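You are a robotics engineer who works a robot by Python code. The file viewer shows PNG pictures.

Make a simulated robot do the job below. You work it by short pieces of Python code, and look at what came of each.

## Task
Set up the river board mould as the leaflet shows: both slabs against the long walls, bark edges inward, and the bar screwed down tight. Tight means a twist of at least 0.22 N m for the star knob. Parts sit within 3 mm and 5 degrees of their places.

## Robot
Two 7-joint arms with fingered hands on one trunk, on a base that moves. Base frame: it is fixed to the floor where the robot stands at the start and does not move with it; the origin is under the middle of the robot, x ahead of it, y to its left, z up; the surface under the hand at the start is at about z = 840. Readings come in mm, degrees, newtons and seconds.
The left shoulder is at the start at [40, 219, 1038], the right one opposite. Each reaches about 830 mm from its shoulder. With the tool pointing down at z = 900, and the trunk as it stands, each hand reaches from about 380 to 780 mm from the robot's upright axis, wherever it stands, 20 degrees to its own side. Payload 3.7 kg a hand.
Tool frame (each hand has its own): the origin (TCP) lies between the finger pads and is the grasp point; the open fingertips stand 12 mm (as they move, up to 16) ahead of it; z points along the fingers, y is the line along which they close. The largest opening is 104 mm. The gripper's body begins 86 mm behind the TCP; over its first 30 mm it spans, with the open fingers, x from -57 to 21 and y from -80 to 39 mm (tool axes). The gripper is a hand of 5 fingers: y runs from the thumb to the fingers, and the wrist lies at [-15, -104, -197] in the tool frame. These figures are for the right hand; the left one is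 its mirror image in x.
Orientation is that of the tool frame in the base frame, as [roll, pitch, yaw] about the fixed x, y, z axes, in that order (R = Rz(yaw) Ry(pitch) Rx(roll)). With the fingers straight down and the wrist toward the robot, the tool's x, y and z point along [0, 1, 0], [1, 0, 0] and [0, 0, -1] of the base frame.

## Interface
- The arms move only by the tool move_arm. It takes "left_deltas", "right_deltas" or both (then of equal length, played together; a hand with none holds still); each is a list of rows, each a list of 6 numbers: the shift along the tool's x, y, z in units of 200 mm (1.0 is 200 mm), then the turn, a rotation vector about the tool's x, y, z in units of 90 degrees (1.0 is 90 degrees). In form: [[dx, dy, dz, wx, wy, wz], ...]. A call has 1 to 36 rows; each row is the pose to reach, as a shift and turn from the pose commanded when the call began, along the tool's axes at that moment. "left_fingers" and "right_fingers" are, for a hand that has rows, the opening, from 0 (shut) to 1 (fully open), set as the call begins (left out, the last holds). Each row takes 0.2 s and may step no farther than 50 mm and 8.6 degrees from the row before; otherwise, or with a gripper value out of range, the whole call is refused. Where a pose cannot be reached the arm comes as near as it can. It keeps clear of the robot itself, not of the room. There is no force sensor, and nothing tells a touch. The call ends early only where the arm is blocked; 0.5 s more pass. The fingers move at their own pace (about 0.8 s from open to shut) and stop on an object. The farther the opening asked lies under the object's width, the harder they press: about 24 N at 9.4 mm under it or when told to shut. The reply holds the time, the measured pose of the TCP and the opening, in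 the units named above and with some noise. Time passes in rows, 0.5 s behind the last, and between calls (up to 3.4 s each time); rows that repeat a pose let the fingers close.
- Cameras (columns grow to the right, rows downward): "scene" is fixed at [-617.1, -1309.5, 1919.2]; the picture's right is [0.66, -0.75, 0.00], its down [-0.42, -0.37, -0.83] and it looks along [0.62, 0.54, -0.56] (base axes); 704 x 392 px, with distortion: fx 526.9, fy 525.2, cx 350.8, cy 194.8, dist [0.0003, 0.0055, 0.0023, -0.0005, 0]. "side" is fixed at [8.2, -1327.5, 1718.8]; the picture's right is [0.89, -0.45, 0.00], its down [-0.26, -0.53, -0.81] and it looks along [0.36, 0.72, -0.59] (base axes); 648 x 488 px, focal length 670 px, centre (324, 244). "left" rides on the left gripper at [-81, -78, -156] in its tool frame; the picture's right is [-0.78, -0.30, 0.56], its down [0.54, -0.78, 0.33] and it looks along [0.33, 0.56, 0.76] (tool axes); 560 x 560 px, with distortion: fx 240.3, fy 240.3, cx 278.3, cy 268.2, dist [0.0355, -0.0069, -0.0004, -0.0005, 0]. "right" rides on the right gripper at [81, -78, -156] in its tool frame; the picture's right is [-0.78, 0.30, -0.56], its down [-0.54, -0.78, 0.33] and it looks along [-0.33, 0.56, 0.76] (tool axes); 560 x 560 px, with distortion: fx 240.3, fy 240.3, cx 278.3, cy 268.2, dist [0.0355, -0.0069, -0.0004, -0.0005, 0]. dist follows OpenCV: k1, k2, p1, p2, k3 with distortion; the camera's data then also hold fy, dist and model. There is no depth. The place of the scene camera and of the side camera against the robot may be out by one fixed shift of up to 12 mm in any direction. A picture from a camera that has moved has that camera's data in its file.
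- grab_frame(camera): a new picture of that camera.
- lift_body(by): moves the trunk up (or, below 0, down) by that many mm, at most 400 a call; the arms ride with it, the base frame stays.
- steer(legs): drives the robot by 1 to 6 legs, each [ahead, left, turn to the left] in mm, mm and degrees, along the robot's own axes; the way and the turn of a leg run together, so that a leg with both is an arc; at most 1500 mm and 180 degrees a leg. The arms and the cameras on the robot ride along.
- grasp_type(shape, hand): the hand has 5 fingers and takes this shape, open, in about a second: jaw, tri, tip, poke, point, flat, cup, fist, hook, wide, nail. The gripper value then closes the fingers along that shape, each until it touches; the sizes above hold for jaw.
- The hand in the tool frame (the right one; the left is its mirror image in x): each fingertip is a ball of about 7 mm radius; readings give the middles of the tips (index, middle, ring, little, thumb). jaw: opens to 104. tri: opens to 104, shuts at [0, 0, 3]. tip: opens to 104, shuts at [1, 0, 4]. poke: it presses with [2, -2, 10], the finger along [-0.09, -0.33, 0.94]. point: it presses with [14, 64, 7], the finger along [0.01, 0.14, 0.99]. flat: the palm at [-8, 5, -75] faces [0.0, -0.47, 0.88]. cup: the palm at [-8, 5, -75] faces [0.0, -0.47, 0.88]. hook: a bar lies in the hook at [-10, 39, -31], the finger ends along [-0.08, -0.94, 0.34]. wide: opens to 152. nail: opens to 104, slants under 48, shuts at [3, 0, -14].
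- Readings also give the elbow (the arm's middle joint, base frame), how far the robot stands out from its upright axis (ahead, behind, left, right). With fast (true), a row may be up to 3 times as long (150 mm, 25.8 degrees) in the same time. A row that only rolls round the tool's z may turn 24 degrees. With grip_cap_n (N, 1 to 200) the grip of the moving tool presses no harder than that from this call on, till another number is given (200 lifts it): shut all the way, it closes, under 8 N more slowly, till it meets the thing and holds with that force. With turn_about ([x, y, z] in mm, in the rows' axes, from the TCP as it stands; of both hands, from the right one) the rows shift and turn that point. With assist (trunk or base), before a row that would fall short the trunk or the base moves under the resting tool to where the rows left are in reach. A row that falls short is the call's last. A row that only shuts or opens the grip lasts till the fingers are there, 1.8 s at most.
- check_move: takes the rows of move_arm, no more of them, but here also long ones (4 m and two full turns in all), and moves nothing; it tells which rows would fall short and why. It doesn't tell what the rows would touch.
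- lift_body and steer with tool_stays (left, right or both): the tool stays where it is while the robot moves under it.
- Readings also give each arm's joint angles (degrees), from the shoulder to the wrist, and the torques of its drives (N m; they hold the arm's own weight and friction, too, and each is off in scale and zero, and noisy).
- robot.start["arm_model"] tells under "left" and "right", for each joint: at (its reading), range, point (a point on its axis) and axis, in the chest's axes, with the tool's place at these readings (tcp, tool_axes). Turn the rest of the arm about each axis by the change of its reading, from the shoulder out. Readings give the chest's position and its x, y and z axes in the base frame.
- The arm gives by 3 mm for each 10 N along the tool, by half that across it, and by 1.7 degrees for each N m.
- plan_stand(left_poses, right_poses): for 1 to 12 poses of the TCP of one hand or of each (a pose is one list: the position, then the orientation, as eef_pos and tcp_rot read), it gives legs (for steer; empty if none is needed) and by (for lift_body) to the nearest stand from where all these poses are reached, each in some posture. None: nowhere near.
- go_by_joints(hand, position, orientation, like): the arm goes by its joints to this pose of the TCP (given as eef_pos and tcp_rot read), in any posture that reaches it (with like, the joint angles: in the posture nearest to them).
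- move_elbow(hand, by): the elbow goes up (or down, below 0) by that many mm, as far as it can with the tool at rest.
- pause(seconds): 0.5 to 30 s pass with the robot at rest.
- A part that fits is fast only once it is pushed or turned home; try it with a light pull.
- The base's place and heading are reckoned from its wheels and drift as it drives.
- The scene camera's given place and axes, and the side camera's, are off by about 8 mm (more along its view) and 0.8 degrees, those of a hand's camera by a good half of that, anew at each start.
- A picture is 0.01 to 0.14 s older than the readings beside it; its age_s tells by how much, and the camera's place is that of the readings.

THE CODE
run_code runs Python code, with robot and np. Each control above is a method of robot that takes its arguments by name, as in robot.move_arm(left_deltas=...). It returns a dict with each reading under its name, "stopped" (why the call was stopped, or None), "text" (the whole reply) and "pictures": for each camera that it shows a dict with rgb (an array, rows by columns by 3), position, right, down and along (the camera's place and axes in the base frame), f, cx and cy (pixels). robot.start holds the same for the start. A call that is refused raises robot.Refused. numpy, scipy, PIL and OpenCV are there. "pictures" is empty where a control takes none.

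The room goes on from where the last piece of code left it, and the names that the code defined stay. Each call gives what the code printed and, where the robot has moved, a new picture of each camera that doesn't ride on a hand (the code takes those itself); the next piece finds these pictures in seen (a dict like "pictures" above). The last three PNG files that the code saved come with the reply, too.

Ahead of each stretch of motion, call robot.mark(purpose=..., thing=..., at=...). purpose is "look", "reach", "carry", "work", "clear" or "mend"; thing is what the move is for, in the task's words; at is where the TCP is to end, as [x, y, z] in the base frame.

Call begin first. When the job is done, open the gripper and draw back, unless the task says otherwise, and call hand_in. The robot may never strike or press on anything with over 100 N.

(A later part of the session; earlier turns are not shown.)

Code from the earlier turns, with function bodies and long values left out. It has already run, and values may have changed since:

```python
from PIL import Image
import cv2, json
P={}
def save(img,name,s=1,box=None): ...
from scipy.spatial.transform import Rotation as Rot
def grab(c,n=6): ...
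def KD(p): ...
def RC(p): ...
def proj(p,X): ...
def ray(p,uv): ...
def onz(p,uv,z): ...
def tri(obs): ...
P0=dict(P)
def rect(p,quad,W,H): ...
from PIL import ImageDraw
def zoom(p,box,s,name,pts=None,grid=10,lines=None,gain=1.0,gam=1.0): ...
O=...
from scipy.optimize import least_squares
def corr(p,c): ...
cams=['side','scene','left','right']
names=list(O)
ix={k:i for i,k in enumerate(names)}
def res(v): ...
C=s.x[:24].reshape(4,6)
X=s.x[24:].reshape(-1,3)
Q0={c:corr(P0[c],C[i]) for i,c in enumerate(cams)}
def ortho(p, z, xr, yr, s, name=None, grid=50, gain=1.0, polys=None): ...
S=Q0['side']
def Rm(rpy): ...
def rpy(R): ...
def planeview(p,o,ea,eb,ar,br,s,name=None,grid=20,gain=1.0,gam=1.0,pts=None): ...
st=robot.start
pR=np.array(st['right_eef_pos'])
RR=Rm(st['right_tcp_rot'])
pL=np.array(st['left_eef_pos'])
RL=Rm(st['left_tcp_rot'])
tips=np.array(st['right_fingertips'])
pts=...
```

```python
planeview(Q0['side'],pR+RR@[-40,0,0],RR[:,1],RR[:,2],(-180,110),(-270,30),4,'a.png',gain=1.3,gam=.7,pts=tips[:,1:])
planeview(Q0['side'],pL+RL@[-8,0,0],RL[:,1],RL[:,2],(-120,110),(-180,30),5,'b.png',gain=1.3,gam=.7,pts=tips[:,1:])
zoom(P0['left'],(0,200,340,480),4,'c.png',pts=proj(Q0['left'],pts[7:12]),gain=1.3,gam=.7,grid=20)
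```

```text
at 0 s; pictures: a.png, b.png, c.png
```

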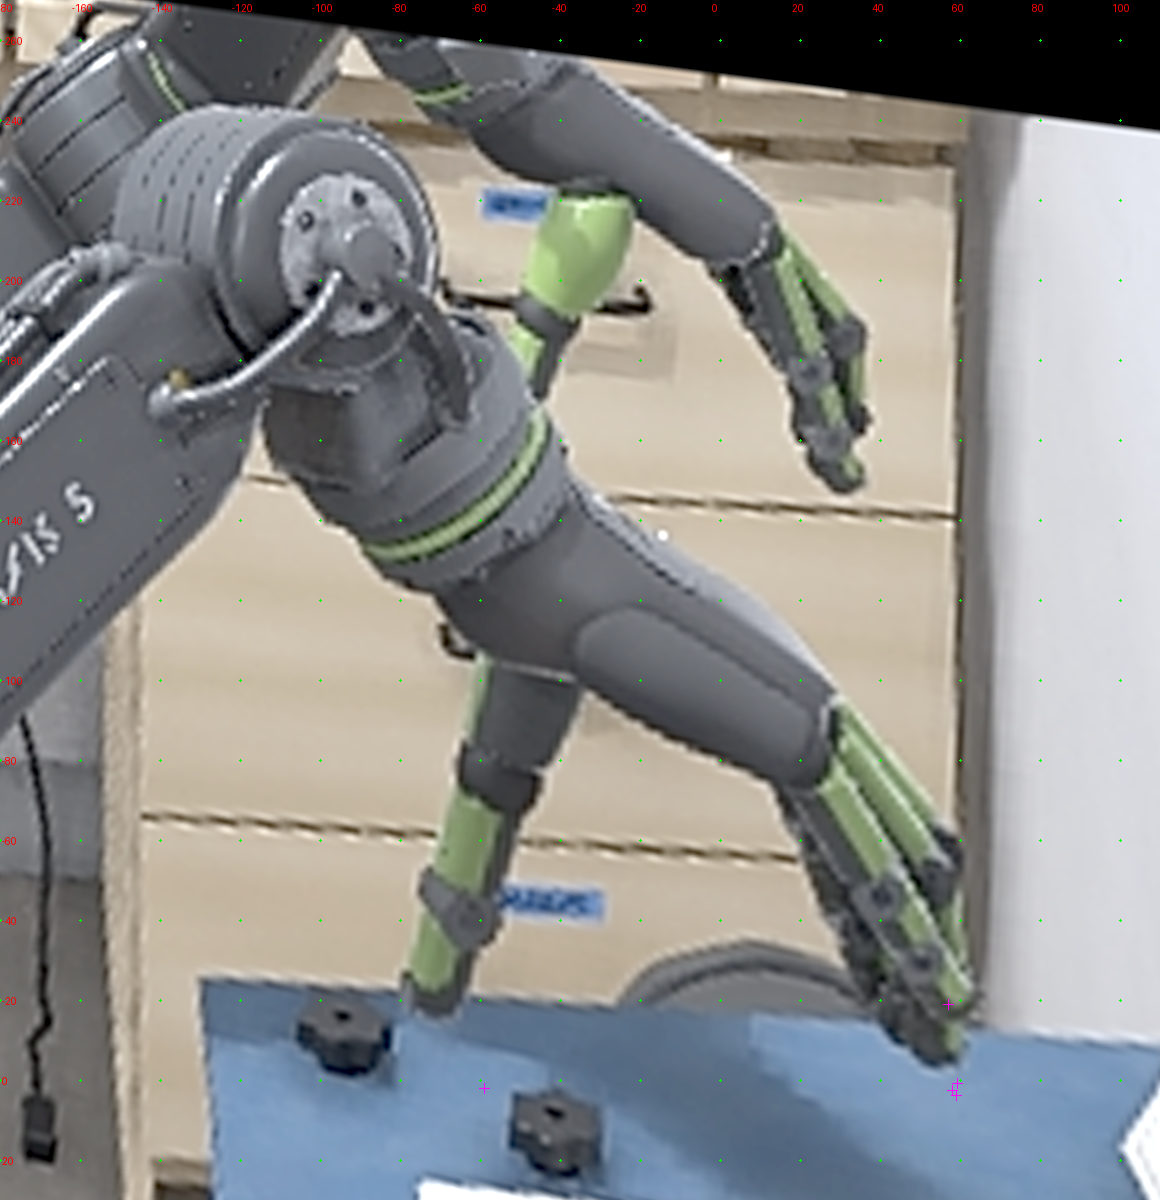

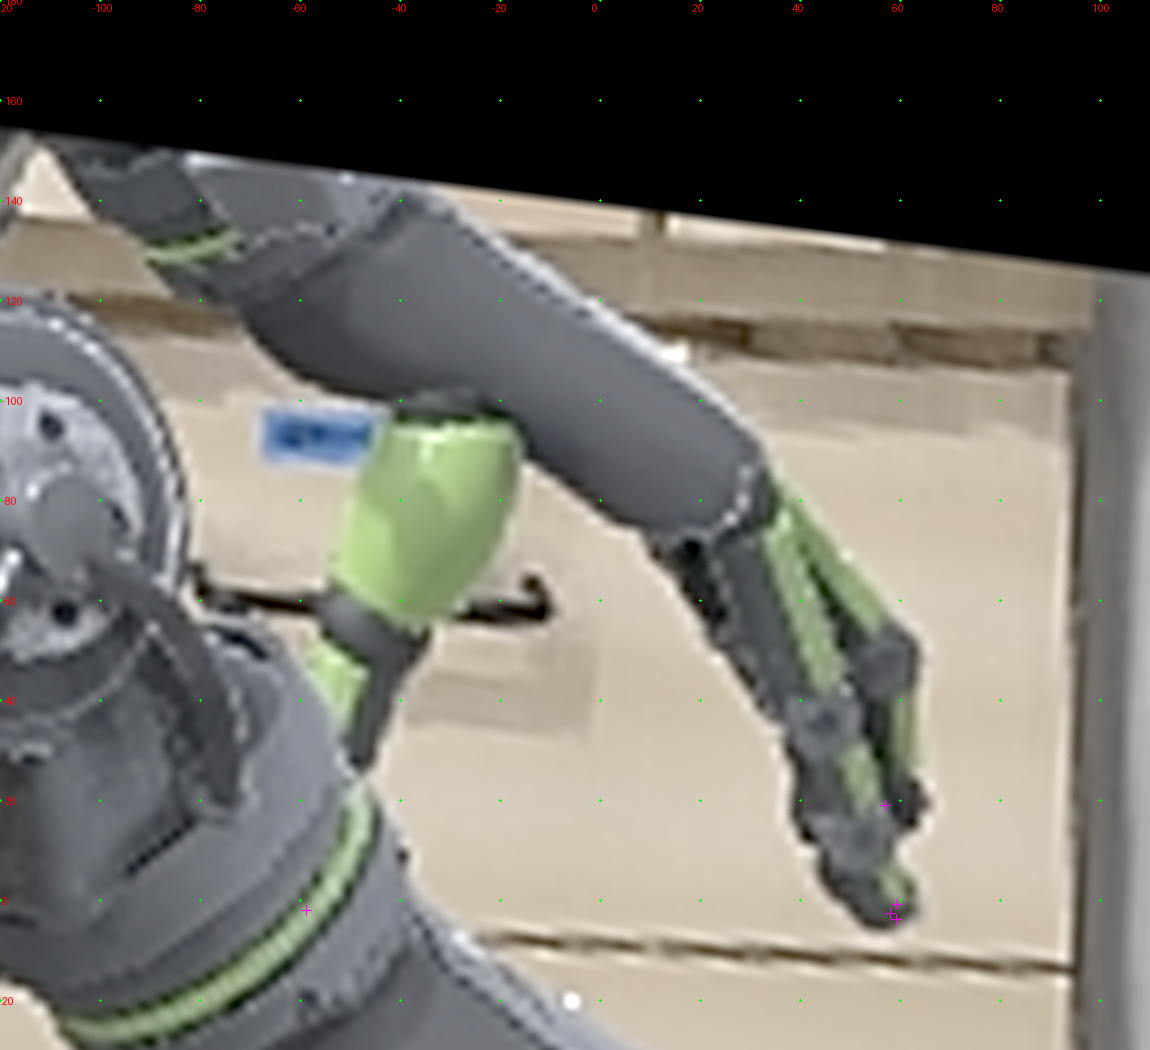

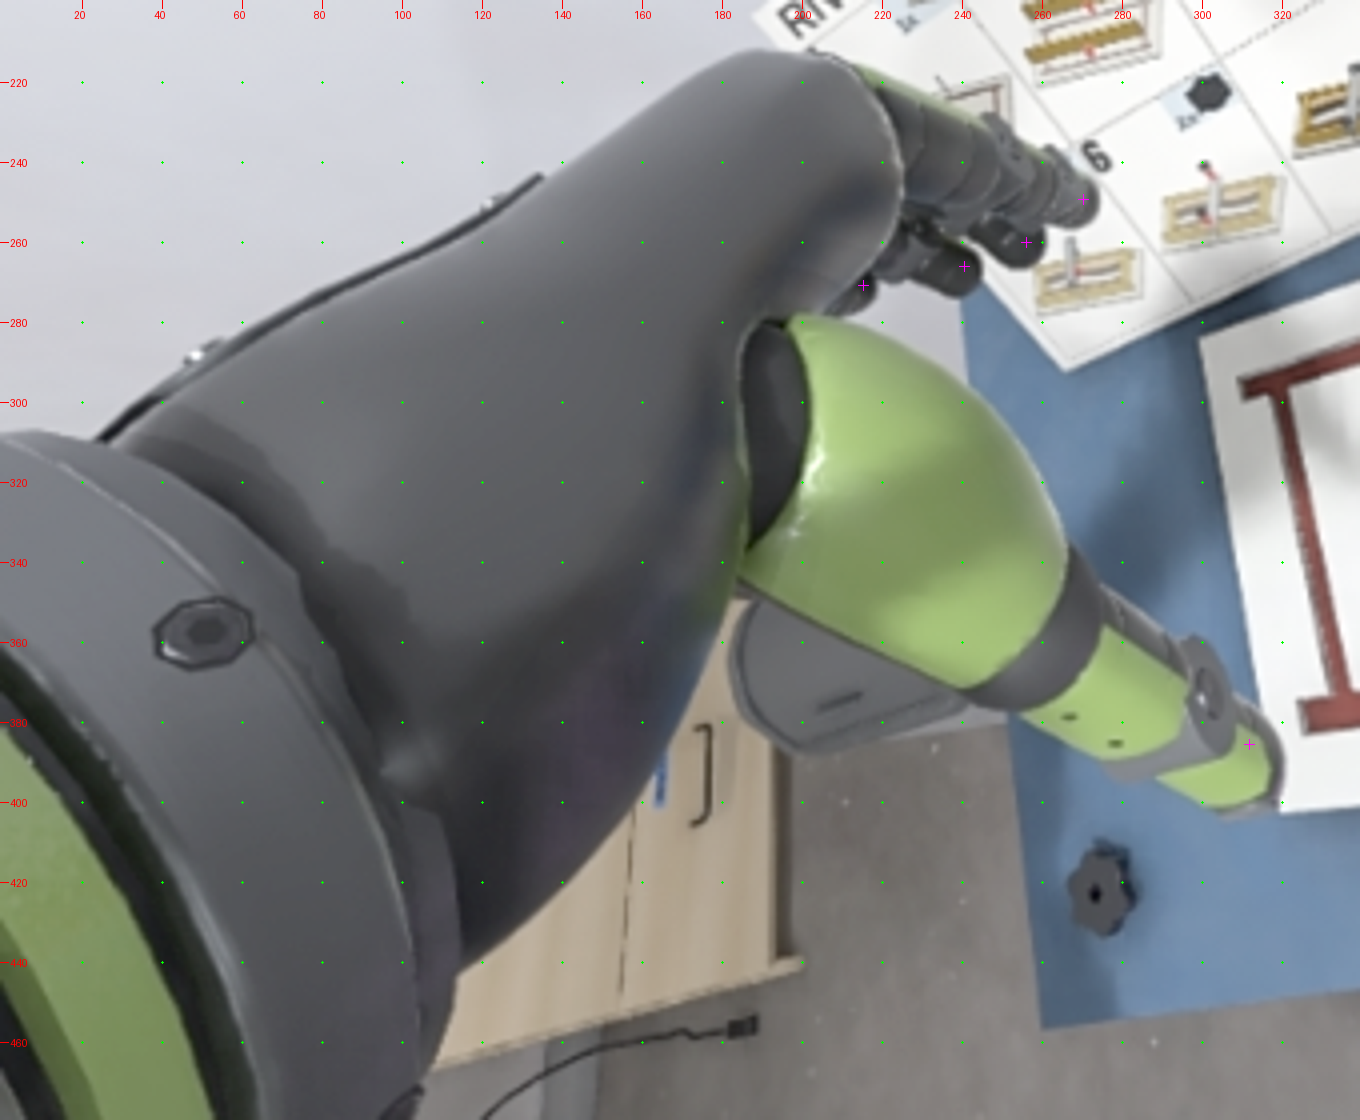

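```python
AM=robot.start['arm_model']
def rodr(a,t):
    K=np.array([[0,-a[2],a[1]],[a[2],0,-a[0]],[-a[1],a[0],0]]);return np.eye(3)+np.sin(t)*K+(1-np.cos(t))*K@K
class Arm:
    def __init__(s,h):
        m=AM[h];s.q0=np.array(m['at']);s.rng=np.array(m['range']);s.P=np.array(m['point']);s.A=np.array(m['axis']);s.A/=np.linalg.norm(s.A,axis=1)[:,None]
        s.t=np.array(m['tcp']);s.R=np.array(m['tool_axes']).T; s.R=Rot.from_matrix(s.R).as_matrix()
    def fk(s,q):
        R=np.eye(3);t=np.zeros(3);ps=[];ax=[]
        for i in range(7):
            ps.append(R@s.P[i]+t);ax.append(R@s.A[i])
            Ri=rodr(s.A[i],np.radians(q[i]-s.q0[i])); t=t+R@(s.P[i]-Ri@s.P[i]); R=R@Ri
        return R@s.t+t,R@s.R,np.array(ps),np.array(ax)
    def ik(s,p,R,q,it=60,m=3):
        q=np.array(q,float);lo=s.rng[:,0]+m;hi=s.rng[:,1]-m
        for k in range(it):
            t,Rc,ps,ax=s.fk(q); e=np.r_[(p-t)/200,Rot.from_matrix(R@Rc.T).as_rotvec()]
            if np.abs(e).max()<1e-3: break
            J=np.r_[np.cross(ax,t-ps).T/200,ax.T]
            w=np.ones(7)
            for rep in range(3):
                Jw=J*w; dq=w*(Jw.T@np.linalg.solve(Jw@Jw.T+1e-3*np.eye(6),e))
                blk=((q<=lo+1e-6)&(dq<0))|((q>=hi-1e-6)&(dq>0))
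                if not blk.any():break
                w[blk]=0
            dq=np.degrees(dq); dq*=min(1,20/max(1e-9,np.abs(dq).max()))
            q=np.clip(q+dq,lo,hi)
        return q,np.abs(e).max()
ARM={h:Arm(h) for h in('left','right')}
TY=np.radians(-8.3); EU=np.array([np.cos(TY),np.sin(TY),0]);EV=np.array([-np.sin(TY),np.cos(TY),0]);EZ=np.array([0,0,1.])
RT=np.stack([EU,EV,EZ],1)
def W(u,v,z): return RT@np.array([u,v,z],float)
def Rz(a): return rodr(EZ,np.radians(a))
def Rdown(yaw,tx=0,ty=0):
    # tool y points along world heading yaw; then turn about tool y by ty, then about tool x by tx
    R=Rz(yaw)@np.array([[0,1,0],[1,0,0],[0,0,-1.]]).T
    return R@rodr(np.array([0,1.,0]),np.radians(ty))@rodr(np.array([1.,0,0]),np.radians(tx))
def tochest(p,R,stand):
    x,y,h,z=stand; Rc=Rz(h); return Rc.T@(np.array(p)-[x,y,1036.7+z]),Rc.T@R
rng_=np.random.default_rng(0)
def sols(h,p,R,stand,n=12):
    a=ARM[h];pc,Rc=tochest(p,R,stand);out=[]
    for i in range(n):
        q0=a.q0 if i==0 else rng_.uniform(a.rng[:,0],a.rng[:,1])
        q,e=a.ik(pc,Rc,q0)
        if e<2e-3: out.append(q)
    return out
def track(h,poses,stand,q):
    a=ARM[h];out=[]
    for p,R in poses:
        pc,Rc=tochest(p,R,stand); q,e=a.ik(pc,Rc,q,it=30); out.append((q.copy(),e))
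    return out
import time;t0=time.time()
for nm,p in [('A',[402,-536,885]),('Ngroove',[372,-90,905])]:
  for z in (0,100,190):
    s=''
    for yaw in range(-180,180,20):
        s+=('%d '%yaw) if sols('right',p,Rdown(yaw),(0,0,0,z),5) else '. '
    print(nm,z,s)
print(time.time()-t0)
for k in names: print(k,(RT.T@X[ix[k]]).round(1),end='; ')
```

```text
A 0 -180 -160 -140 -120 -100 -80 -60 -40 -20 0 20 40 60 80 100 120 . 160 
A 100 -180 -160 -140 -120 -100 -80 -60 -40 -20 0 20 40 60 80 100 120 140 160 
A 190 -180 -160 -140 -120 -100 -80 -60 -40 -20 0 20 40 60 80 100 120 140 160 
Ngroove 0 -180 -160 . . -100 -80 -60 -40 -20 0 20 40 60 80 100 120 140 160 
Ngroove 100 -180 -160 . -120 . -80 . -40 -20 0 20 40 60 80 100 120 . 160 
Ngroove 190 -180 -160 -140 -120 . . -60 -40 -20 0 20 . 60 80 100 120 . . 
17.35522961616516
pNL [358.3 166.9 864.8]; pFL [613.9 146.3 864.9]; pFR [ 581.  -252.7  864.9]; pNR [ 324.6 -232.6  864.8]; gNLo [388.3 144.9 864.9]; gNLi [404.1 143.3 864.9]; gNRo [ 358.4 -214.6  864.8]; gNRi [ 374.7 -216.3  864.8]; gFLi [564.  130.8 864.8]; gFLo [579.8 129.  864.8]; gFRi [ 534.4 -229.3  864.9]; gFRo [ 550.  -230.6  864.9]; iFL [561.6 100.1 864.8]; iFR [ 536.3 -198.8  864.8]; iNR [ 377.1 -185.6  864.8]; sFb [581.8 -51.5 864.9]; sFt [581.6 -51.5 948.2]; sNb [357.7 -33.4 864.9]; sNt [357.7 -33.5 948.2]; lfTR [ 794.5 -160.9 1106.3]; lfTL [ 794.8  260.1 1106.4]; lfBR [ 644.9 -161.2  845.1]; lfBL [641.8 257.7 849.6]; k1 [339.7 286.3 862. ]; S1_nRt [ 709.8 -276.6  898.6]; S1_nRb [ 710.  -276.6  843.1]; S1_fRt [ 878.9 -262.9  898.6]; S2_nLt [ 880.6 -398.9  898.4]; S2_nLb [ 880.6 -399.2  843.1]; S2_nRt [ 873.4 -570.   898.5]; S2_nRb [ 873.5 -570.   843.2]; A_fLt [ 482.1 -292.3  898.5]; A_fRt [ 483.7 -652.4  898.6]; A_nRt [ 469.2 -651.9  898.6]; A_nRb [ 469.2 -651.9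  843.1]; B_nRt [ 872.9 -133.3  898.6]; B_nRb [ 872.7 -133.3  843.1]; Ls_fLt [ 394.1 -369.2  875.8]; Ls_fRt [ 384.8 -667.8  875.9]; Ls_nRt [ 351.6 -666.9  875.9]; Ls_nLt [ 344.1 -368.9  875.9]; D_fLt [ 819.  -420.7  875.9]; D_nLt [ 538.5 -326.5  875.9]; bar_hN [ 574.1 -578.1  876.9]; bar_hF [ 798.2 -582.   876.9];
at 0 s; pictures: none, as the robot has not moved
```

```python
from scipy.ndimage import map_coordinates, gaussian_filter1d
# ---------- parameters
V={}
for i,c in enumerate(cams): V['c_'+c]=C[i].copy()
V['st0']=np.zeros(3)
V['plate']=np.array([458.3,-110,864.8,0,0,-13.0])
V['pd']=np.array([128.,200,21.5,80,96,181,150,163,5.])  # half w, half l, thick, groove in, groove out, groove half len, short in, short out, depth
V['zt']=np.array([843.])
V['Ld']=np.array([15.,360,55.5]); V['Sd']=np.array([12.,170,55.5]); V['Bd']=np.array([30.,260,10])
def P3(u,v,yaw): 
    w=W(u,v,0); return np.array([w[0],w[1],yaw-8.3])
V['A']=P3(475.7,-472.3,0.25); V['B']=P3(880.3,46.7,0); V['S1']=P3(793.8,-263.7,-90+4.6); V['S2']=P3(883,-484.7,-2.4); V['bar']=P3(686,-580,-91)
V['barz']=np.array([876.9])
def pose6(v): return np.array(v[:3]),Rot.from_euler('xyz',v[3:6],degrees=True).as_matrix()
def boxedges(d):
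    # origin at the middle of the bottom face; returns (p0,p1,n1,n2)
    hx,hy,h=d[0]/2,d[1]/2,d[2];E=[]
    for sx in(-1,1):
        E.append(([sx*hx,-hy,h],[sx*hx,hy,h],[sx,0,0],[0,0,1],'top'));E.append(([sx*hx,-hy,0],[sx*hx,hy,0],[sx,0,0],[0,0,-1],'bot'))
        E.append(([-hx,sx*hy,h],[hx,sx*hy,h],[0,sx,0],[0,0,1],'top'));E.append(([-hx,sx*hy,0],[hx,sx*hy,0],[0,sx,0],[0,0,-1],'bot'))
        for sy in(-1,1): E.append(([sx*hx,sy*hy,0],[sx*hx,sy*hy,h],[sx,0,0],[0,sy,0],'ver'))
    return E
def plateedges(d):
    w,l,t,gi,go,gl,si,so,dp=d;E=[];Z=[0,0,1]
    for s in(-1,1):
        E.append(([s*w,-l,0],[s*w,l,0],[s,0,0],Z,'top'));E.append(([-w,s*l,0],[w,s*l,0],[0,s,0],Z,'top'))
        E.append(([s*go,-gl,0],[s*go,gl,0],[-s,0,0],Z,'gr'));E.append(([s*gi,-si,0],[s*gi,si,0],[s,0,0],Z,'gr'))
        E.append(([-gi,s*si,0],[gi,s*si,0],[0,s,0],Z,'gr'));E.append(([-gi,s*so,0],[gi,s*so,0],[0,-s,0],Z,'gr'))
        for r in(-1,1):
            E.append(([r*gi,s*gl,0],[r*go,s*gl,0],[0,-s,0],Z,'gr'))
            E.append(([r*gi,s*so,0],[r*gi,s*gl,0],[r,0,0],Z,'gr'))
    return E
DIM={'A':'Ld','B':'Ld','S1':'Sd','S2':'Sd','bar':'Bd'}
def objpose(name,V,im=None):
    # name may carry a suffix:  A#h = held (pose in the tool frame), A#p = in the plate frame, A#2 = other place on the table
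    v=V[name]
    if name=='plate': return pose6(v)
    if '#h' in name:
        p,R=pose6(v); tp,tR=toworld(im['tcp'][im['hold'][name]][0],im['tcp'][im['hold'][name]][1],V[im['st']]); return tp+tR@p,tR@R
    if '#p' in name:
        pp,pR=pose6(V['plate']); p,R=pose6(v); return pp+pR@p,pR@R
    z=V['barz'][0]-V['Bd'][2] if name.startswith('bar') else V['zt'][0]
    return np.array([v[0],v[1],z]),Rz(v[2])
def objedges(name,V):
    b=name.split('#')[0]
    return plateedges(V['pd']) if b=='plate' else boxedges(V[DIM[b]])
def toworld(p,R,s):
    Rs=Rz(s[2]); return Rs@p+np.array([s[0],s[1],0]),Rs@R
def fromworld(p,R,s):
    Rs=Rz(s[2]); return Rs.T@(p-np.array([s[0],s[1],0])),Rs.T@R
def camof(im,V):
    q=corr(im,V['c_'+im['cam']])
    if im.get('jit') in V: q=corr(q,V[im['jit']])
    if im['cam'] in('left','right'):
        p,R=toworld(q['position'],RC(q).T,V[im['st']]); q['position']=p; q['right'],q['down'],q['along']=R.T
    return q
def occluded(X,o,boxes):
    m=np.zeros(len(X),bool)
    for p,R,lo,hi in boxes:
        a=(o-p)@R; b=(X-p)@R; d=b-a
        with np.errstate(divide='ignore',invalid='ignore'):
            t1=(lo-a)/d;t2=(hi-a)/d
        tn=np.minimum(t1,t2).max(1);tf=np.maximum(t1,t2).min(1)
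        m|=(tn<tf)&(tn<1)&(tf>0)
    return m
def boxof(name,V,im,g=0):
    p,R=objpose(name,V,im);b=name.split('#')[0]
    if b=='plate': return p,R,np.array([-128,-200,-21.]),np.array([128,200,-.3])
    d=V[DIM[b]]; return p,R,np.array([-d[0]/2-g,-d[1]/2-g,-g]),np.array([d[0]/2+g,d[1]/2+g,d[2]+g])
def findedges(im,objs,V,Rr=3.,step=4,thr=7,others=(),kinds=None):
    q=camof(im,V);I=im['rgb'].astype(float);H,Wd=I.shape[:2];out=[]
    mask=im.get('mask')
    for name in objs:
        p,R=objpose(name,V,im)
        for ei,(a,b,n1,n2,kind) in enumerate(objedges(name,V)):
            if kinds and kind not in kinds.get(name,(kind,)): continue
            a=p+R@np.array(a);b=p+R@np.array(b);mid=(a+b)/2;vd=q['position']-mid;vd/=np.linalg.norm(vd)
            f1=vd@R@n1;f2=vd@R@n2
            if f1<=0 and f2<=0: continue
            ts=np.linspace(0,1,200);Xs=a+ts[:,None]*(b-a);c=(Xs-q['position'])@RC(q).T
            ok=(c[:,2]>10)&(np.hypot(c[:,0],c[:,1])<1.7*c[:,2])
            if ok.sum()<3: continue
            ts=ts[ok];uv=proj(q,Xs[ok]);L=np.r_[0,np.cumsum(np.linalg.norm(np.diff(uv,axis=0),axis=1))]
            if L[-1]<5: continue
            n=max(1,int((L[-1]-4)/step));ts=np.interp(2+(np.arange(n)+.5)*(L[-1]-4)/n,L,ts)
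            Xs=a+ts[:,None]*(b-a);uv=proj(q,Xs);tg=proj(q,Xs+(b-a)*1e-3)-uv;tg/=np.linalg.norm(tg,axis=1)[:,None];nr=np.c_[-tg[:,1],tg[:,0]]
            ok=(uv[:,0]>5)&(uv[:,0]<Wd-6)&(uv[:,1]>5)&(uv[:,1]<H-6)
            dist=np.linalg.norm(Xs-q['position'],axis=1);mmpx=dist/q['f']
            # skip edges with a thin face beside them
            if kind=='gr' and f1>0: ok&=(V['pd'][8]*f1/mmpx>3.0)|(V['pd'][8]*f1/mmpx<0.3)
            if kind!='gr':
                dd=V['pd'][[0,1,2]]*[2,2,1] if name=='plate' else V[DIM[name.split('#')[0]]]
                for f,n_,no in((f1,n1,n2),(f2,n2,n1)):
                    if f>0: wpx=abs(np.dot(dd,no))*f/mmpx; ok&=(wpx>2.5)|(wpx<.3)
            ok&=~occluded(Xs,q['position'],[boxof(o,V,im,2.5*np.median(mmpx) if o!='plate' else 0) for o in list(objs)+list(others) if o!=name]+im.get('occ',[]))
            if mask is not None: ok&=mask[np.clip(uv[:,1].round().astype(int),0,H-1),np.clip(uv[:,0].round().astype(int),0,Wd-1)]==0
            ss=np.arange(-Rr-2,Rr+2.01,.25)
            for t,u,tt,nn in zip(ts[ok],uv[ok],tg[ok],nr[ok]):
                pp=u+ss[:,None,None]*nn+np.array([-1.2,0,1.2])[None,:,None]*tt
                pr=np.stack([map_coordinates(I[...,k],[pp[...,1],pp[...,0]],order=1,mode='nearest').mean(1) for k in range(3)],1)
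                g=gaussian_filter1d(pr,2.4,axis=0,order=1,mode='nearest')*4
                lum=g@[.3,.59,.11];gm=np.sqrt(lum**2+.15*((g-lum[:,None])**2).sum(1))
                pk=[k for k in range(8,len(ss)-8) if gm[k]>=gm[k-1] and gm[k]>gm[k+1] and gm[k]>thr]
                if not pk: continue
                k=max(pk,key=lambda k:gm[k]*np.exp(-(ss[k]/Rr)**2))
                s_=ss[k]+.25*.5*(gm[k-1]-gm[k+1])/(gm[k-1]-2*gm[k]+gm[k+1])
                out.append((name,ei,t,u+s_*nn,nn))
    return out
def pack(obs):
    G={}
    for name,ei,t,u,n in obs: G.setdefault(name,[]).append((ei,t,*u,*n))
    return {k:np.array(v) for k,v in G.items()}
def edgeres(im,G,V):
    q=camof(im,V);r=[]
    for name,A in G.items():
        p,R=objpose(name,V,im);E=objedges(name,V);a=np.array([e[0] for e in E],float);b=np.array([e[1] for e in E],float);i=A[:,0].astype(int)
        Xs=(a[i]+A[:,1:2]*(b[i]-a[i]))@R.T+p
        r.append(((proj(q,Xs)-A[:,2:4])*A[:,4:6]).sum(1))
    return np.concatenate(r) if r else np.zeros(0)
def solve(ims,free,V,extra=None,sig=.6,cov=False):
    # free: name -> (prior mean or None, sigmas; 0 = fixed)
    idx=[(k,i) for k,(m,s) in free.items() for i in range(len(V[k])) if s[i]>0]
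    mu=np.array([(V[k] if free[k][0] is None else free[k][0])[i] for k,i in idx]);sg=np.array([free[k][1][i] for k,i in idx],float)
    def setv(x):
        U={k:v.copy() for k,v in V.items()}
        for (k,i),val in zip(idx,x):U[k][i]=val
        return U
    def rob(r): return np.sign(r)*np.sqrt(np.log1p(r*r))
    def f(x):
        U=setv(x);r=[rob(edgeres(im,im['G'],U)/sig)*im.get('w',1) for im in ims]+[(x-mu)/sg]
        if extra: r.append(extra(U))
        return np.concatenate(r)
    s=least_squares(f,np.array([V[k][i] for k,i in idx]),method='lm',max_nfev=40*len(idx))
    U=setv(s.x)
    if cov:
        sd=np.sqrt(np.diag(np.linalg.inv(s.jac.T@s.jac)));SD={k:np.zeros(len(V[k])) for k in free}
        for (k,i),v in zip(idx,sd):SD[k][i]=v
        return U,SD
    return U
def show(im,objs,V,name,box=None,s=2,pts=True,gain=1.2,gam=.9,grid=0,extra=None):
    q=camof(im,V);L=[]
    for o in objs:
        p,R=objpose(o,V,im)
        for a,b,n1,n2,kind in objedges(o,V):
            Xs=np.linspace(p+R@np.array(a),p+R@np.array(b),40);vd=q['position']-Xs[20]
            if vd@R@n1<=0 and vd@R@n2<=0: continue
            c=(Xs-q['position'])@RC(q).T;ok=(c[:,2]>10)&(np.hypot(c[:,0],c[:,1])<1.7*c[:,2])
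            if ok.sum()>1:L.append(proj(q,Xs[ok]))
    for Xs in extra or []: L.append(proj(q,Xs))
    box=box or (0,0,im['rgb'].shape[1],im['rgb'].shape[0])
    I=zoom(im,box,s,None,lines=L,grid=grid,gain=gain,gam=gam);d=ImageDraw.Draw(I)
    if pts and 'G' in im:
        for A in im['G'].values():
            for u,v in A[:,2:4]:
                x,y=(u-box[0]+.5)*s,(v-box[1]+.5)*s;d.ellipse([x-1,y-1,x+1,y+1],fill=(255,0,255))
    I.save(name)
def polymask(shape,polys):
    m=np.zeros(shape[:2],np.uint8)
    for p in polys: cv2.fillPoly(m,[np.array(p,np.int32)],1)
    return m
IM0={c:dict(P0[c],cam=c,st='st0') for c in cams}
IM0['side']['mask']=polymask(P0['side']['rgb'].shape,[[(351,50),(425,123),(408,152),(406,185),(411,200),(350,240),(295,153)]])
IM0['scene']['mask']=polymask(P0['scene']['rgb'].shape,[[(200,100),(302,100),(290,170),(286,205),(270,230),(200,230)],[(320,80),(394,113),(382,145),(382,165),(361,191),(294,149)]])
HMR=[(275,240),(345,208),(380,208),(560,320),(560,560),(470,560),(400,440),(368,365),(300,396),(245,418),(224,405),(235,370),(275,345),(290,305),(335,283),(300,280),(275,258)]
IM0['right']['mask']=polymask((560,560),[HMR]);IM0['left']['mask']=polymask((560,560),[[(556-u,v) for u,v in HMR]])
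OB={'side':['plate','A','B','S1','S2','bar'],'scene':['plate','A','B','S1','S2','bar'],'left':['plate','S1','S2'],'right':['plate','A','S1']}
tipobs={'right':[(0,(284.5,251)),(1,(299.5,261.3)),(2,(315,268.7))],'left':[(0,(267,249)),(1,(254,259.3)),(2,(237.5,266.5))]}
nomt=np.array([[6,58.5,3],[-11.3,59,4],[-27.8,60,.3]])
def extra0(U):
    r=[]
    for h,(pp,RRh,sx) in {'right':(pR,RR,1),'left':(pL,RL,-1)}.items():
        q=camof(IM0[h],U)
        for i,uv in tipobs[h]: r+=list((proj(q,pp+RRh@(nomt[i]*[sx,1,1]))[0]-uv)/1.5)
    for k in ['sFb','sFt','lfTR','lfTL','lfBR','lfBL']:
        Xk,_=tri([(camof(IM0[c],U),uv) for c,uv in O[k].items()])
        for c,uv in O[k].items(): r+=list((proj(camof(IM0[c],U),Xk)[0]-uv)/.5)
    return np.array(r)
Z6=np.zeros(6)
free0={'c_side':(Z6,[10,10,12,.6,.6,.6]),'c_scene':(Z6,[10,10,12,.6,.6,.6]),'c_left':(Z6,[4,4,4,.35,.35,.35]),'c_right':(Z6,[4,4,4,.35,.35,.35]),
 'plate':(None,[20,20,20,0,0,5]),'pd':(None,[3,3,0,3,3,3,3,3,0]),'zt':(None,[10]),'Ld':(None,[2,5,3]),'Sd':(None,[2,5,3]),'Bd':(None,[3,5,2]),'barz':(None,[10])}
for k in DIM: free0[k]=(None,[20,20,5])
for it,Rr in enumerate([3,2,1.5]):
    for c in cams: IM0[c]['G']=pack(findedges(IM0[c],OB[c],V,Rr))
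    V,SD=solve(list(IM0.values()),free0,V,extra0,cov=True)
for k in free0: print(k,V[k],SD[k])
for c in cams: r=edgeres(IM0[c],IM0[c]['G'],V);print(c,len(r),np.median(abs(r)))
show(IM0['side'],OB['side'],V,'a.png',(180,140,570,440),3);show(IM0['left'],OB['left'],V,'b.png',(280,0,560,420),3);show(IM0['right'],OB['right'],V,'c.png',(0,90,350,420),3)
```

```text
c_side [-1.81 -3.89  4.02  0.3   0.1   0.3 ] [3.82 2.56 4.3  0.07 0.14 0.12]
c_scene [-1.39  1.82  3.67  0.33 -0.55  0.86] [5.13 3.91 6.08 0.11 0.16 0.13]
c_left [-0.68  5.61  0.89  0.04  0.13 -0.04] [0.95 0.89 1.55 0.14 0.12 0.13]
c_right [ 5.54  2.03  8.17 -0.09 -0.08  0.16] [0.94 0.99 1.56 0.16 0.13 0.12]
plate [ 457.34 -111.11  862.42    0.      0.    -13.1 ] [1.46 0.89 2.51 0.   0.   0.16]
pd [128.31 200.38  21.5   80.03  96.44 180.22 149.95 162.08   5.  ] [0.5  0.78 0.   0.32 0.39 0.94 0.59 0.67 0.  ]
zt [840.78] [2.6]
Ld [ 16.32 361.38  55.25] [0.21 1.73 0.53]
Sd [ 12.09 170.34  55.09] [0.25 1.07 0.43]
Bd [ 32.11 256.61  15.62] [0.37 1.69 0.4 ]
barz [873.72] [4.1]
A [ 401.15 -535.96   -8.07] [1.66 1.56 0.16]
B [870.26 -82.31  -7.31] [2.92 2.23 0.43]
S1 [ 745.64 -377.18  -93.75] [2.49 1.25 0.22]
S2 [ 800.86 -608.72  -10.87] [2.89 1.98 0.26]
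bar [ 593.59 -673.39  -99.28] [3.37 3.43 0.2 ]
side 562 0.0579758892829252
scene 175 0.04807909817613483
left 399 0.04323904215836126
right 311 0.04115669330784633
at 0 s; pictures: a.png, b.png, c.png
```

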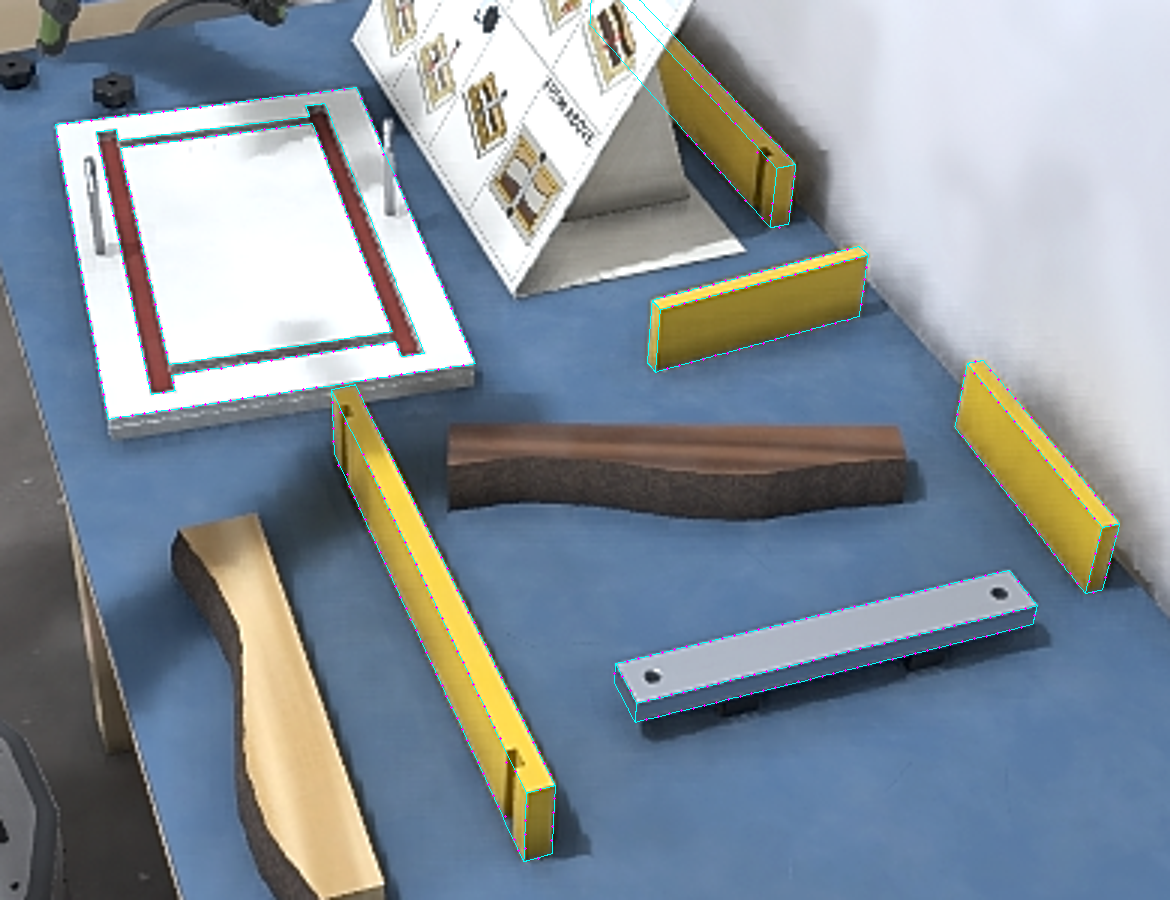

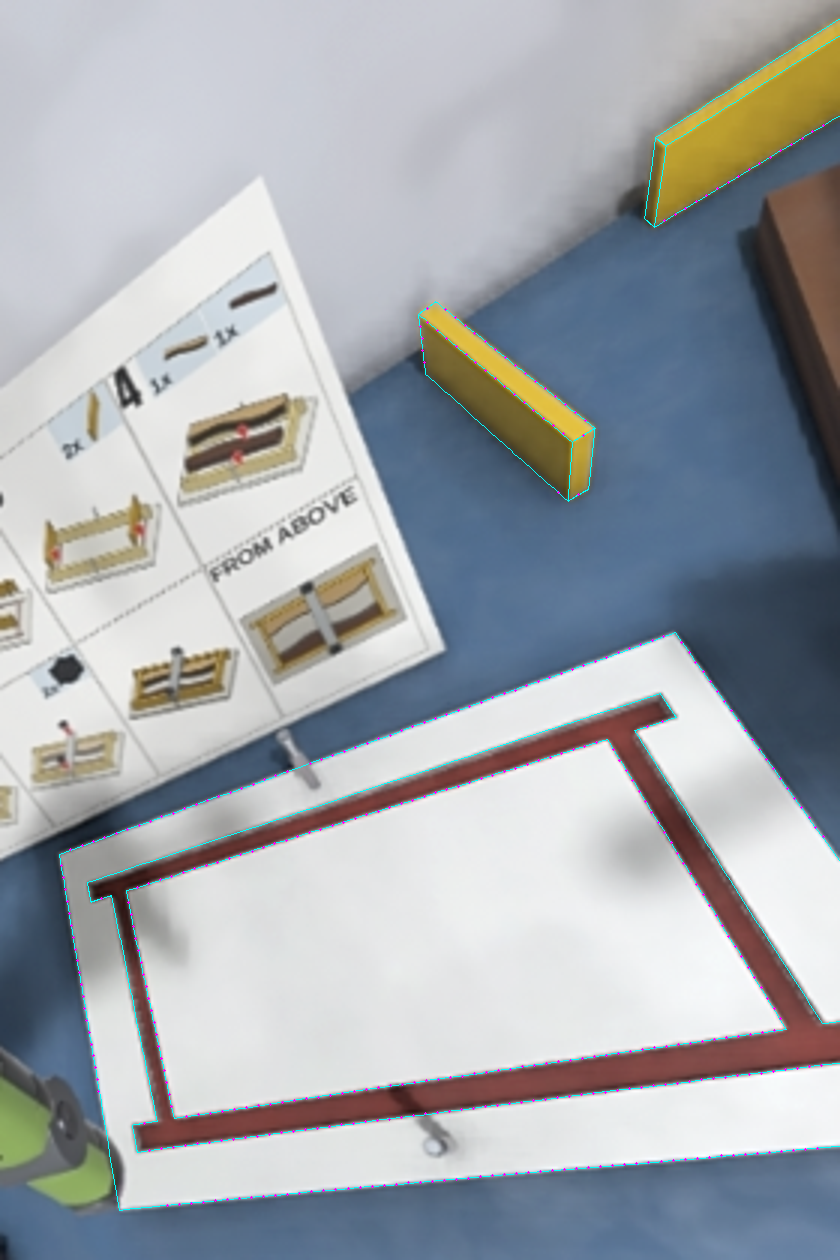

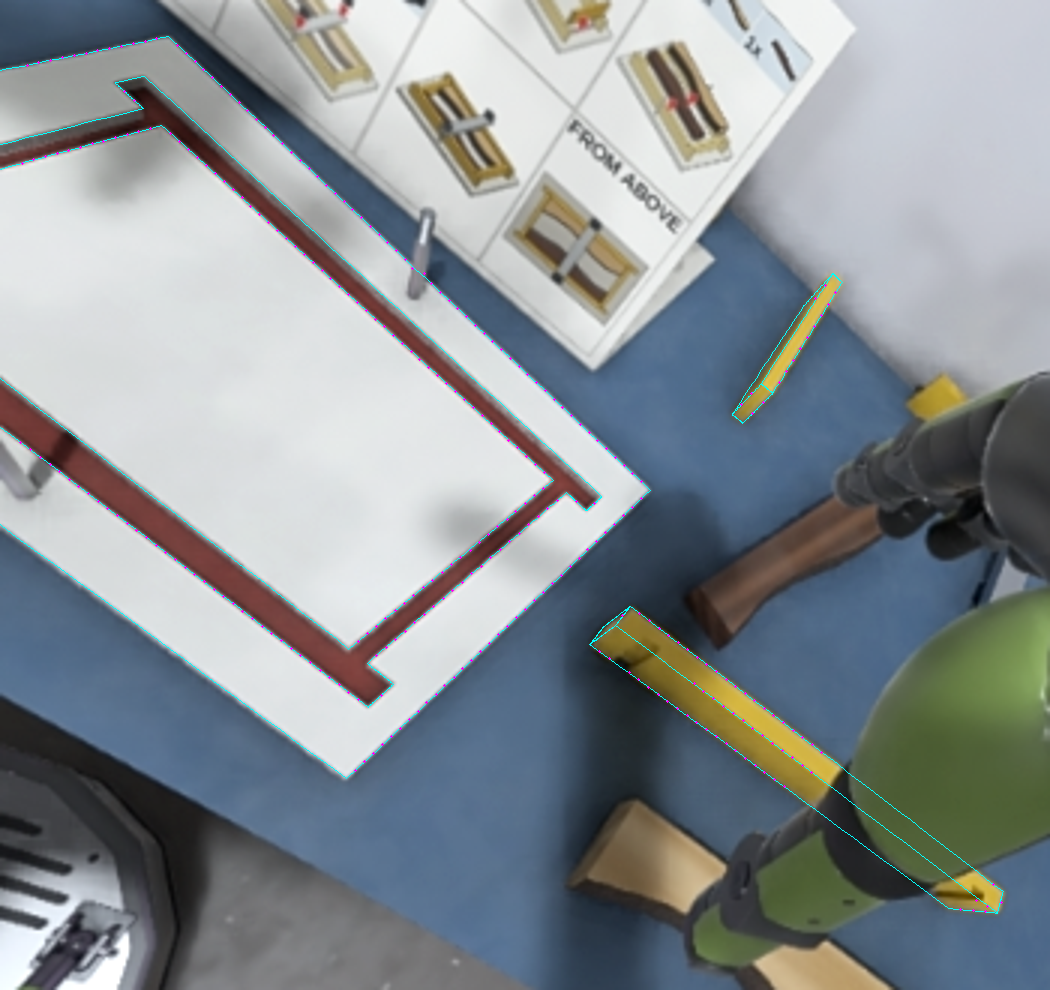

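```python
from scipy.spatial.transform import Slerp
from scipy.interpolate import CubicSpline, PchipInterpolator
V0={k:v.copy() for k,v in V.items()}
LAST=dict(robot.start)
CMD={h:(np.array(LAST[h+'_eef_pos']),Rm(LAST[h+'_tcp_rot'])) for h in('left','right')}
def rows_of(h,poses,base=None):
    p0,R0=base or CMD[h]
    return [list(np.r_[R0.T@(p-p0)/200,Rot.from_matrix(R0.T@R).as_rotvec()/(np.pi/2)]) for p,R in poses]
def path(keys,vmax=42,wmax=7.5,ease=True,n=None):
    # keys: list of (p,R), smooth through them; returns poses without the first
    ps=np.array([k[0] for k in keys],float);Rs=Rot.from_matrix(np.array([k[1] for k in keys]))
    seg=np.array([max(np.linalg.norm(ps[i+1]-ps[i])/vmax,np.degrees((Rs[i].inv()*Rs[i+1]).magnitude())/wmax,1e-3) for i in range(len(keys)-1)])
    t=np.r_[0,np.cumsum(seg)];f=PchipInterpolator(t,ps);sl=Slerp(t,Rs)
    tt=np.linspace(0,t[-1],600);pp=f(tt);rr=sl(tt)
    c=np.maximum(np.linalg.norm(np.diff(pp,axis=0),axis=1)/vmax,np.degrees((rr[:-1].inv()*rr[1:]).magnitude())/wmax)+1e-9;c=np.r_[0,np.cumsum(c)]
    if ease and c[-1]>2.5:
        N=int(np.ceil(c[-1]+1.2));N=max(N,n or 0);w=np.ones(N);w[0]=.6;w[-1]=.4;w[-2]=min(w[-2],.8)
    else: N=max(int(np.ceil(c[-1])),n or 1);w=np.ones(N)
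    s=np.interp(np.cumsum(w)/w.sum()*c[-1],c,tt);s=np.clip(s,0,t[-1])
    return list(zip(f(s),sl(s).as_matrix()))
def yawkeys(p0,p1,y0,y1,n=6,**k): return [(np.array(p0)+(np.array(p1)-p0)*s,Rdown(y0+(y1-y0)*s,**k)) for s in np.linspace(0,1,n+1)[1:]]
def PL(a,b,z,V_=None):
    p,R=pose6((V_ or V)['plate']);return p+R@np.array([a,b,z],float)
pA=np.array([V['A'][0],V['A'][1],882.]);pN=PL(-88,25,70)
for nm,y0,y1 in [('ccw',-8,167),('rev pick',-188,-13)]:
    ks=[CMD['right']]+yawkeys(CMD['right'][0],pA+[0,0,80],0,y0)+[(pA,Rdown(y0)),(pA+[0,0,110],Rdown(y0))]+yawkeys(pA+[0,0,110],pN+[0,0,60],y0,y1)+[(pN-[0,0,35],Rdown(y1))]
    for z in (0,100,190):
        tr=track('right',path(ks),(0,0,0,z),ARM['right'].q0)
        print(nm,z,'maxerr',round(max(e for q,e in tr),3),tr[-1][0].round())
    r=robot.check_move(right_deltas=rows_of('right',ks[1:])); print(r['text'])
print(r.keys())
```

```text
ccw 0 maxerr 0.001 [  92.   24.  -82.   88.  129. -105.  -95.]
ccw 100 maxerr 0.0 [  73.   23.  -74.   88.  111. -106.  -97.]
ccw 190 maxerr 0.0 [  64.   21.  -76.   83.  101. -102. -105.]
right hand would fall short: row 14, 15 (row 14: the arm would meet the other arm; short by 15.0 mm and 5.0 degrees; another posture of the arm reaches the last pose; with assist the robot looks for a place from which the rows are in reach)
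right fingertips at the last pose, as now bent (base frame): [[319.0, -59.0, 895.0], [322.0, -42.0, 894.0], [325.0, -25.0, 898.0], [331.0, -11.0, 917.0], [434.0, -79.0, 896.0]]
rev pick 0 maxerr 0.163 [-63. 144.  78. 135.  73. -85. 112.]
rev pick 100 maxerr 0.165 [-63. 144.  56. 138.  56. -68. 122.]
rev pick 190 maxerr 0.275 [-63. 144.  38. 136.  40. -53. 129.]
right hand would fall short: row 6, 7, 8, 9, 10 (row 6: joint 3, 6 at its end (1 is at the shoulder); short by 11.0 mm and 67.0 degrees; another posture of the arm reaches the last pose; with assist the robot looks for a place from which the rows are in reach)
right fingertips at the last pose, as now bent (base frame): [[435.0, -73.0, 895.0], [432.0, -90.0, 894.0], [428.0, -107.0, 898.0], [423.0, -121.0, 917.0], [319.0, -53.0, 896.0]]
dict_keys(['stopped', 'text', 'right hand would fall short', 'right fingertips at the last pose, as now bent (base frame)', 'pictures'])
at 0 s; pictures: scene, side
```

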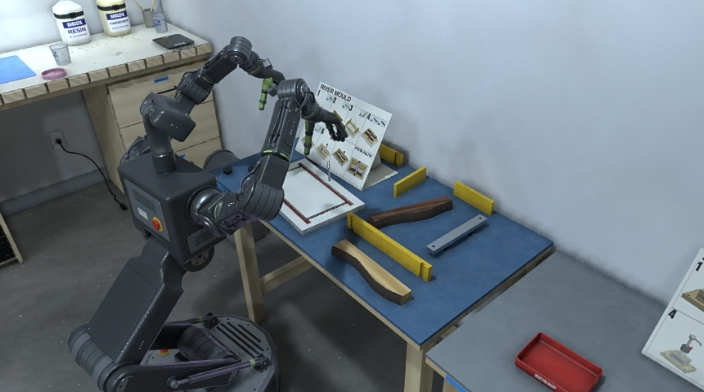

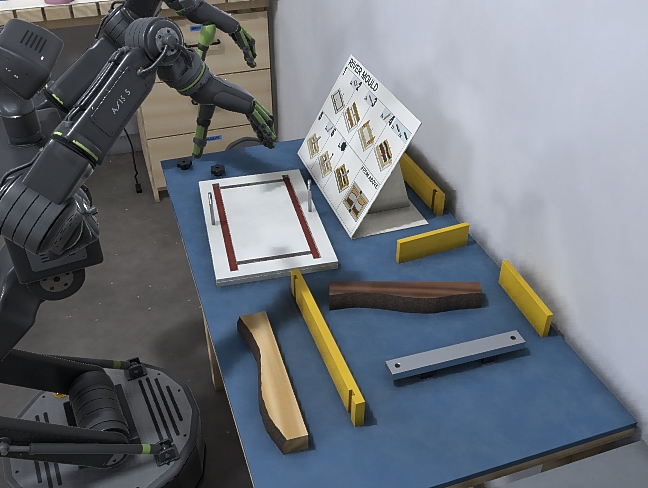

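```python
ps=[robot.grab_frame(camera='right')['pictures']['right'] for i in range(6)]
np.set_printoptions(precision=4)
for p in ps: print(p['position'],p['along'],p['age_s'])
for h,(pp,RRh) in {'right':(pR,RR),'left':(pL,RL)}.items(): print(h,RRh.T@(P0[h]['position']-pp),RC(P0[h])@RRh)
np.set_printoptions(precision=2)
def Wp(name,loc,V_=None):
    p,R=objpose(name,V_ or V);return p+R@np.array(loc,float)
gA=Wp('A',[0,-30,31]);yA=V['A'][2]
kR=[CMD['right'],(gA+[0,0,75],Rdown(yA)),(gA,Rdown(yA)),(gA+[0,0,110],Rdown(yA))]+yawkeys(gA+[0,0,110],PL(-88,30,130),yA,167,4)+[(PL(-88,30,26),Rdown(167))]
kL=[(np.array([470,190,1100.]),Rdown(-80))]*(len(kR)-1)
print(robot.check_move(right_deltas=rows_of('right',kR[1:]),left_deltas=rows_of('left',kL))['text'])
```

```text
[ 243.8 -273.5 1350.5] [ 0.5553 -0.3328 -0.7622] 0.033
[ 243.8 -273.5 1350.5] [ 0.5553 -0.3328 -0.7622] 0.033
[ 243.8 -273.5 1350.5] [ 0.5553 -0.3328 -0.7622] 0.033
[ 243.8 -273.5 1350.5] [ 0.5553 -0.3328 -0.7622] 0.033
[ 243.8 -273.5 1350.5] [ 0.5553 -0.3328 -0.7622] 0.033
[ 243.8 -273.5 1350.5] [ 0.5553 -0.3328 -0.7622] 0.033
right [  82.2734  -79.     -156.5566] [[-0.7762  0.2963 -0.5566]
 [-0.5347 -0.7771  0.3321]
 [-0.3341  0.5553  0.7616]]
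left [ -81.5929  -77.4156 -156.1078] [[-0.7767 -0.2954  0.5564]
 [ 0.534  -0.7772  0.3329]
 [ 0.334   0.5556  0.7613]]
every row is in reach
left fingertips at the last pose, as now bent (base frame): [[473.0, 133.0, 1097.0], [490.0, 134.0, 1096.0], [507.0, 136.0, 1100.0], [521.0, 142.0, 1119.0], [459.0, 249.0, 1097.0]]
right fingertips at the last pose, as now bent (base frame): [[320.0, -54.0, 886.0], [323.0, -37.0, 885.0], [327.0, -21.0, 889.0], [332.0, -6.0, 908.0], [435.0, -74.0, 887.0]]
at 0 s; pictures: scene, side
```

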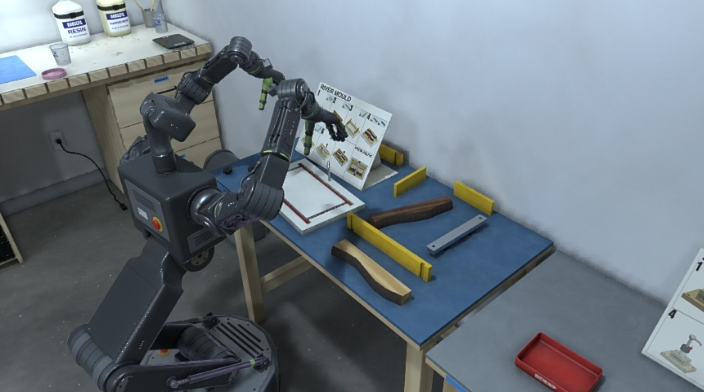

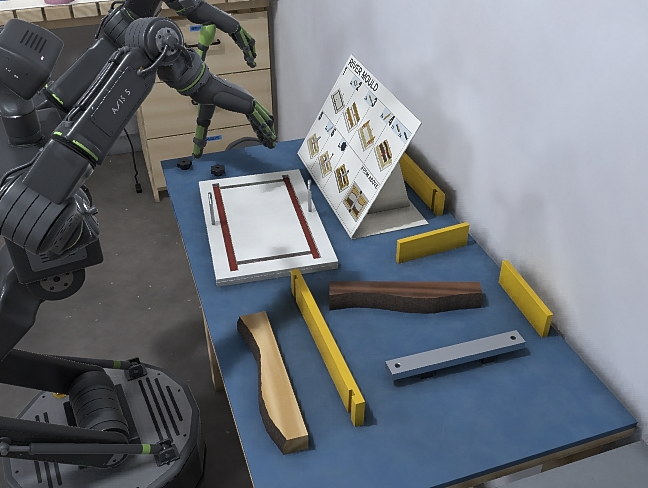

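```python
MS=[];MIR=np.diag([-1.,1,1])
def addmount(r):
    for h in('left','right'):
        p=robot.grab_frame(camera=h)['pictures'][h];tp=np.array(r[h+'_eef_pos']);tR=Rm(r[h+'_tcp_rot'])
        t=tR.T@(np.array(p['position'])-tp);Rc=tR.T@RC(p).T
        if h=='left': t=MIR@t;Rc=MIR@Rc@MIR
        MS.append((t,Rc))
addmount(robot.start)
MNT_t=np.array([81.3,-78.1,-156.2]);MNT_R=Rot.from_matrix([m[1] for m in MS]).mean().as_matrix()
def tcp_from(p,h):
    t,Rc=(MNT_t,MNT_R) if h=='right' else (MIR@MNT_t,MIR@MNT_R@MIR)
    R=Rot.from_matrix(RC(p).T).as_matrix()@Rc.T; return np.array(p['position'])-R@t,R
def meas(h): return tcp_from(robot.grab_frame(camera=h)['pictures'][h],h)
def sync(*hs):
    for h in hs or('left','right'): CMD[h]=meas(h)
sync()
def rv(R): return np.degrees(Rot.from_matrix(R).as_rotvec())
def report(hs=('left','right')):
    for h in hs:
        p,R=meas(h);print(h,'pos',p,'err',p-CMD[h][0],'roterr',rv(R@CMD[h][1].T),'open',LAST[h+'_opening'],'q',np.round(LAST[h+'_joint angles']))
def go(right=None,left=None,rf=None,lf=None,quiet=False,**kw):
    global LAST
    n=max(len(right or []),len(left or []));seq={}
    for h,ps_ in(('right',right),('left',left)):
        if ps_: seq[h]=list(ps_)+[ps_[-1]]*(n-len(ps_))
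    for i in range(0,n,36):
        a=dict(kw)
        for h in seq: a[h+'_deltas']=rows_of(h,seq[h][i:i+36])
        if rf is not None: a['right_fingers']=float(np.clip(rf/104,0,1))
        if lf is not None: a['left_fingers']=float(np.clip(lf/104,0,1))
        r=robot.move_arm(**a);LAST=r
        for h in seq: CMD[h]=seq[h][i:i+36][-1]
        addmount(r)
        short=[k for k in r if 'short' in k]
        if r['stopped'] or short:
            print('STOPPED',r['stopped'],r['text']);break
    if not quiet: print('t',r['time_s']);report(list(seq))
    return r
ST='st0';IMS=[]
def shot(cs=('right','left','side','scene'),hold=None,n=4):
    tcp={h:meas(h) for h in('left','right')};out={}
    for c in cs:
        out[c]=dict(grab(c,n),cam=c,st=ST,tcp=tcp,hold=hold or {},tips={h:np.array(LAST[h+'_fingertips']) for h in tcp})
    return out
pre=(gA+[0,0,70],Rdown(yA))
robot.mark(purpose='reach',thing='first long wall',at=list(pre[0]))
pr=path([CMD['right'],(gA+[-15,35,160],Rdown(-6)),pre]);pl=path([CMD['left'],(np.array([470,190,1100.]),Rdown(-80))])
r=go(right=pr,left=pl,rf=40,lf=40);print(r['text'])
I1=shot()
show(I1['right'],['A','plate','S1','S2','bar'],V,'a.png');show(I1['left'],['A','plate','S1','S2','bar'],V,'b.png')
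```

```text
t 3.8
right pos [ 399.05 -566.91  944.76] err [ 2.12 -1.24  2.97] roterr [-0.01  0.22  0.15] open 39.9 q [ 48. 103. -38.  95.  97. -63.   5.]
left pos [ 469.34  190.92 1100.36] err [-0.66  0.92  0.36] roterr [-0.26 -0.11  0.01] open 40.1 q [ 100.   40.  -52.   77.  112. -104.  -29.]
time_s: 3.8
left_eef_pos: [467.9, 191.1, 1098.5]
left_tcp_rot: [179.7, 0.0, 10.0]
left_opening: 40.1
left_shape: jaw
left_fingertips: [[-5.7, 27.8, 3.5], [11.7, 26.9, 2.9], [27.8, 27.8, 0.3], [42.1, 29.4, -12.2], [0.4, -27.7, 2.5]]
left_joint angles: [99.5, 40.3, -52.0, 76.9, 111.9, -103.7, -29.4]
left_joint torques: [16.52, -0.72, 5.96, -0.76, 0.44, 0.6, 0.14]
left_elbow: [286.5, 410.9, 1091.6]
right_eef_pos: [396.5, -566.9, 944.1]
right_tcp_rot: [-179.8, 0.2, 82.1]
right_opening: 39.9
right_shape: jaw
right_fingertips: [[6.1, 26.3, 3.8], [-11.2, 28.0, 3.5], [-27.3, 28.2, 0.3], [-41.9, 29.7, -12.2], [0.6, -28.4, 3.2]]
right_joint angles: [47.9, 103.3, -38.1, 95.2, 96.6, -63.0, 5.4]
right_joint torques: [4.64, 11.09, 7.21, -0.41, 0.05, 0.74, -0.01]
right_elbow: [3.8, -534.1, 1087.3]
left joints allow a turn about the tool's z of: [40.0, -190.0]
right joints allow a turn about the tool's z of: [70.0, -80.0]
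trunk travel left (down, up): [-275.0, 196.0]
robot x, y, heading: [-0.2, -0.9, -0.0]
stands out: [534.0, 409.0, 488.0, 632.0]
chest position: [0.7, -1.6, 1037.6]
chest axes: [[1.0, 0.0, -0.0008], [0.0, 1.0, 0.0012], [0.0008, -0.0012, 1.0]]
at 4 s; pictures: scene, side, a.png, b.png
```

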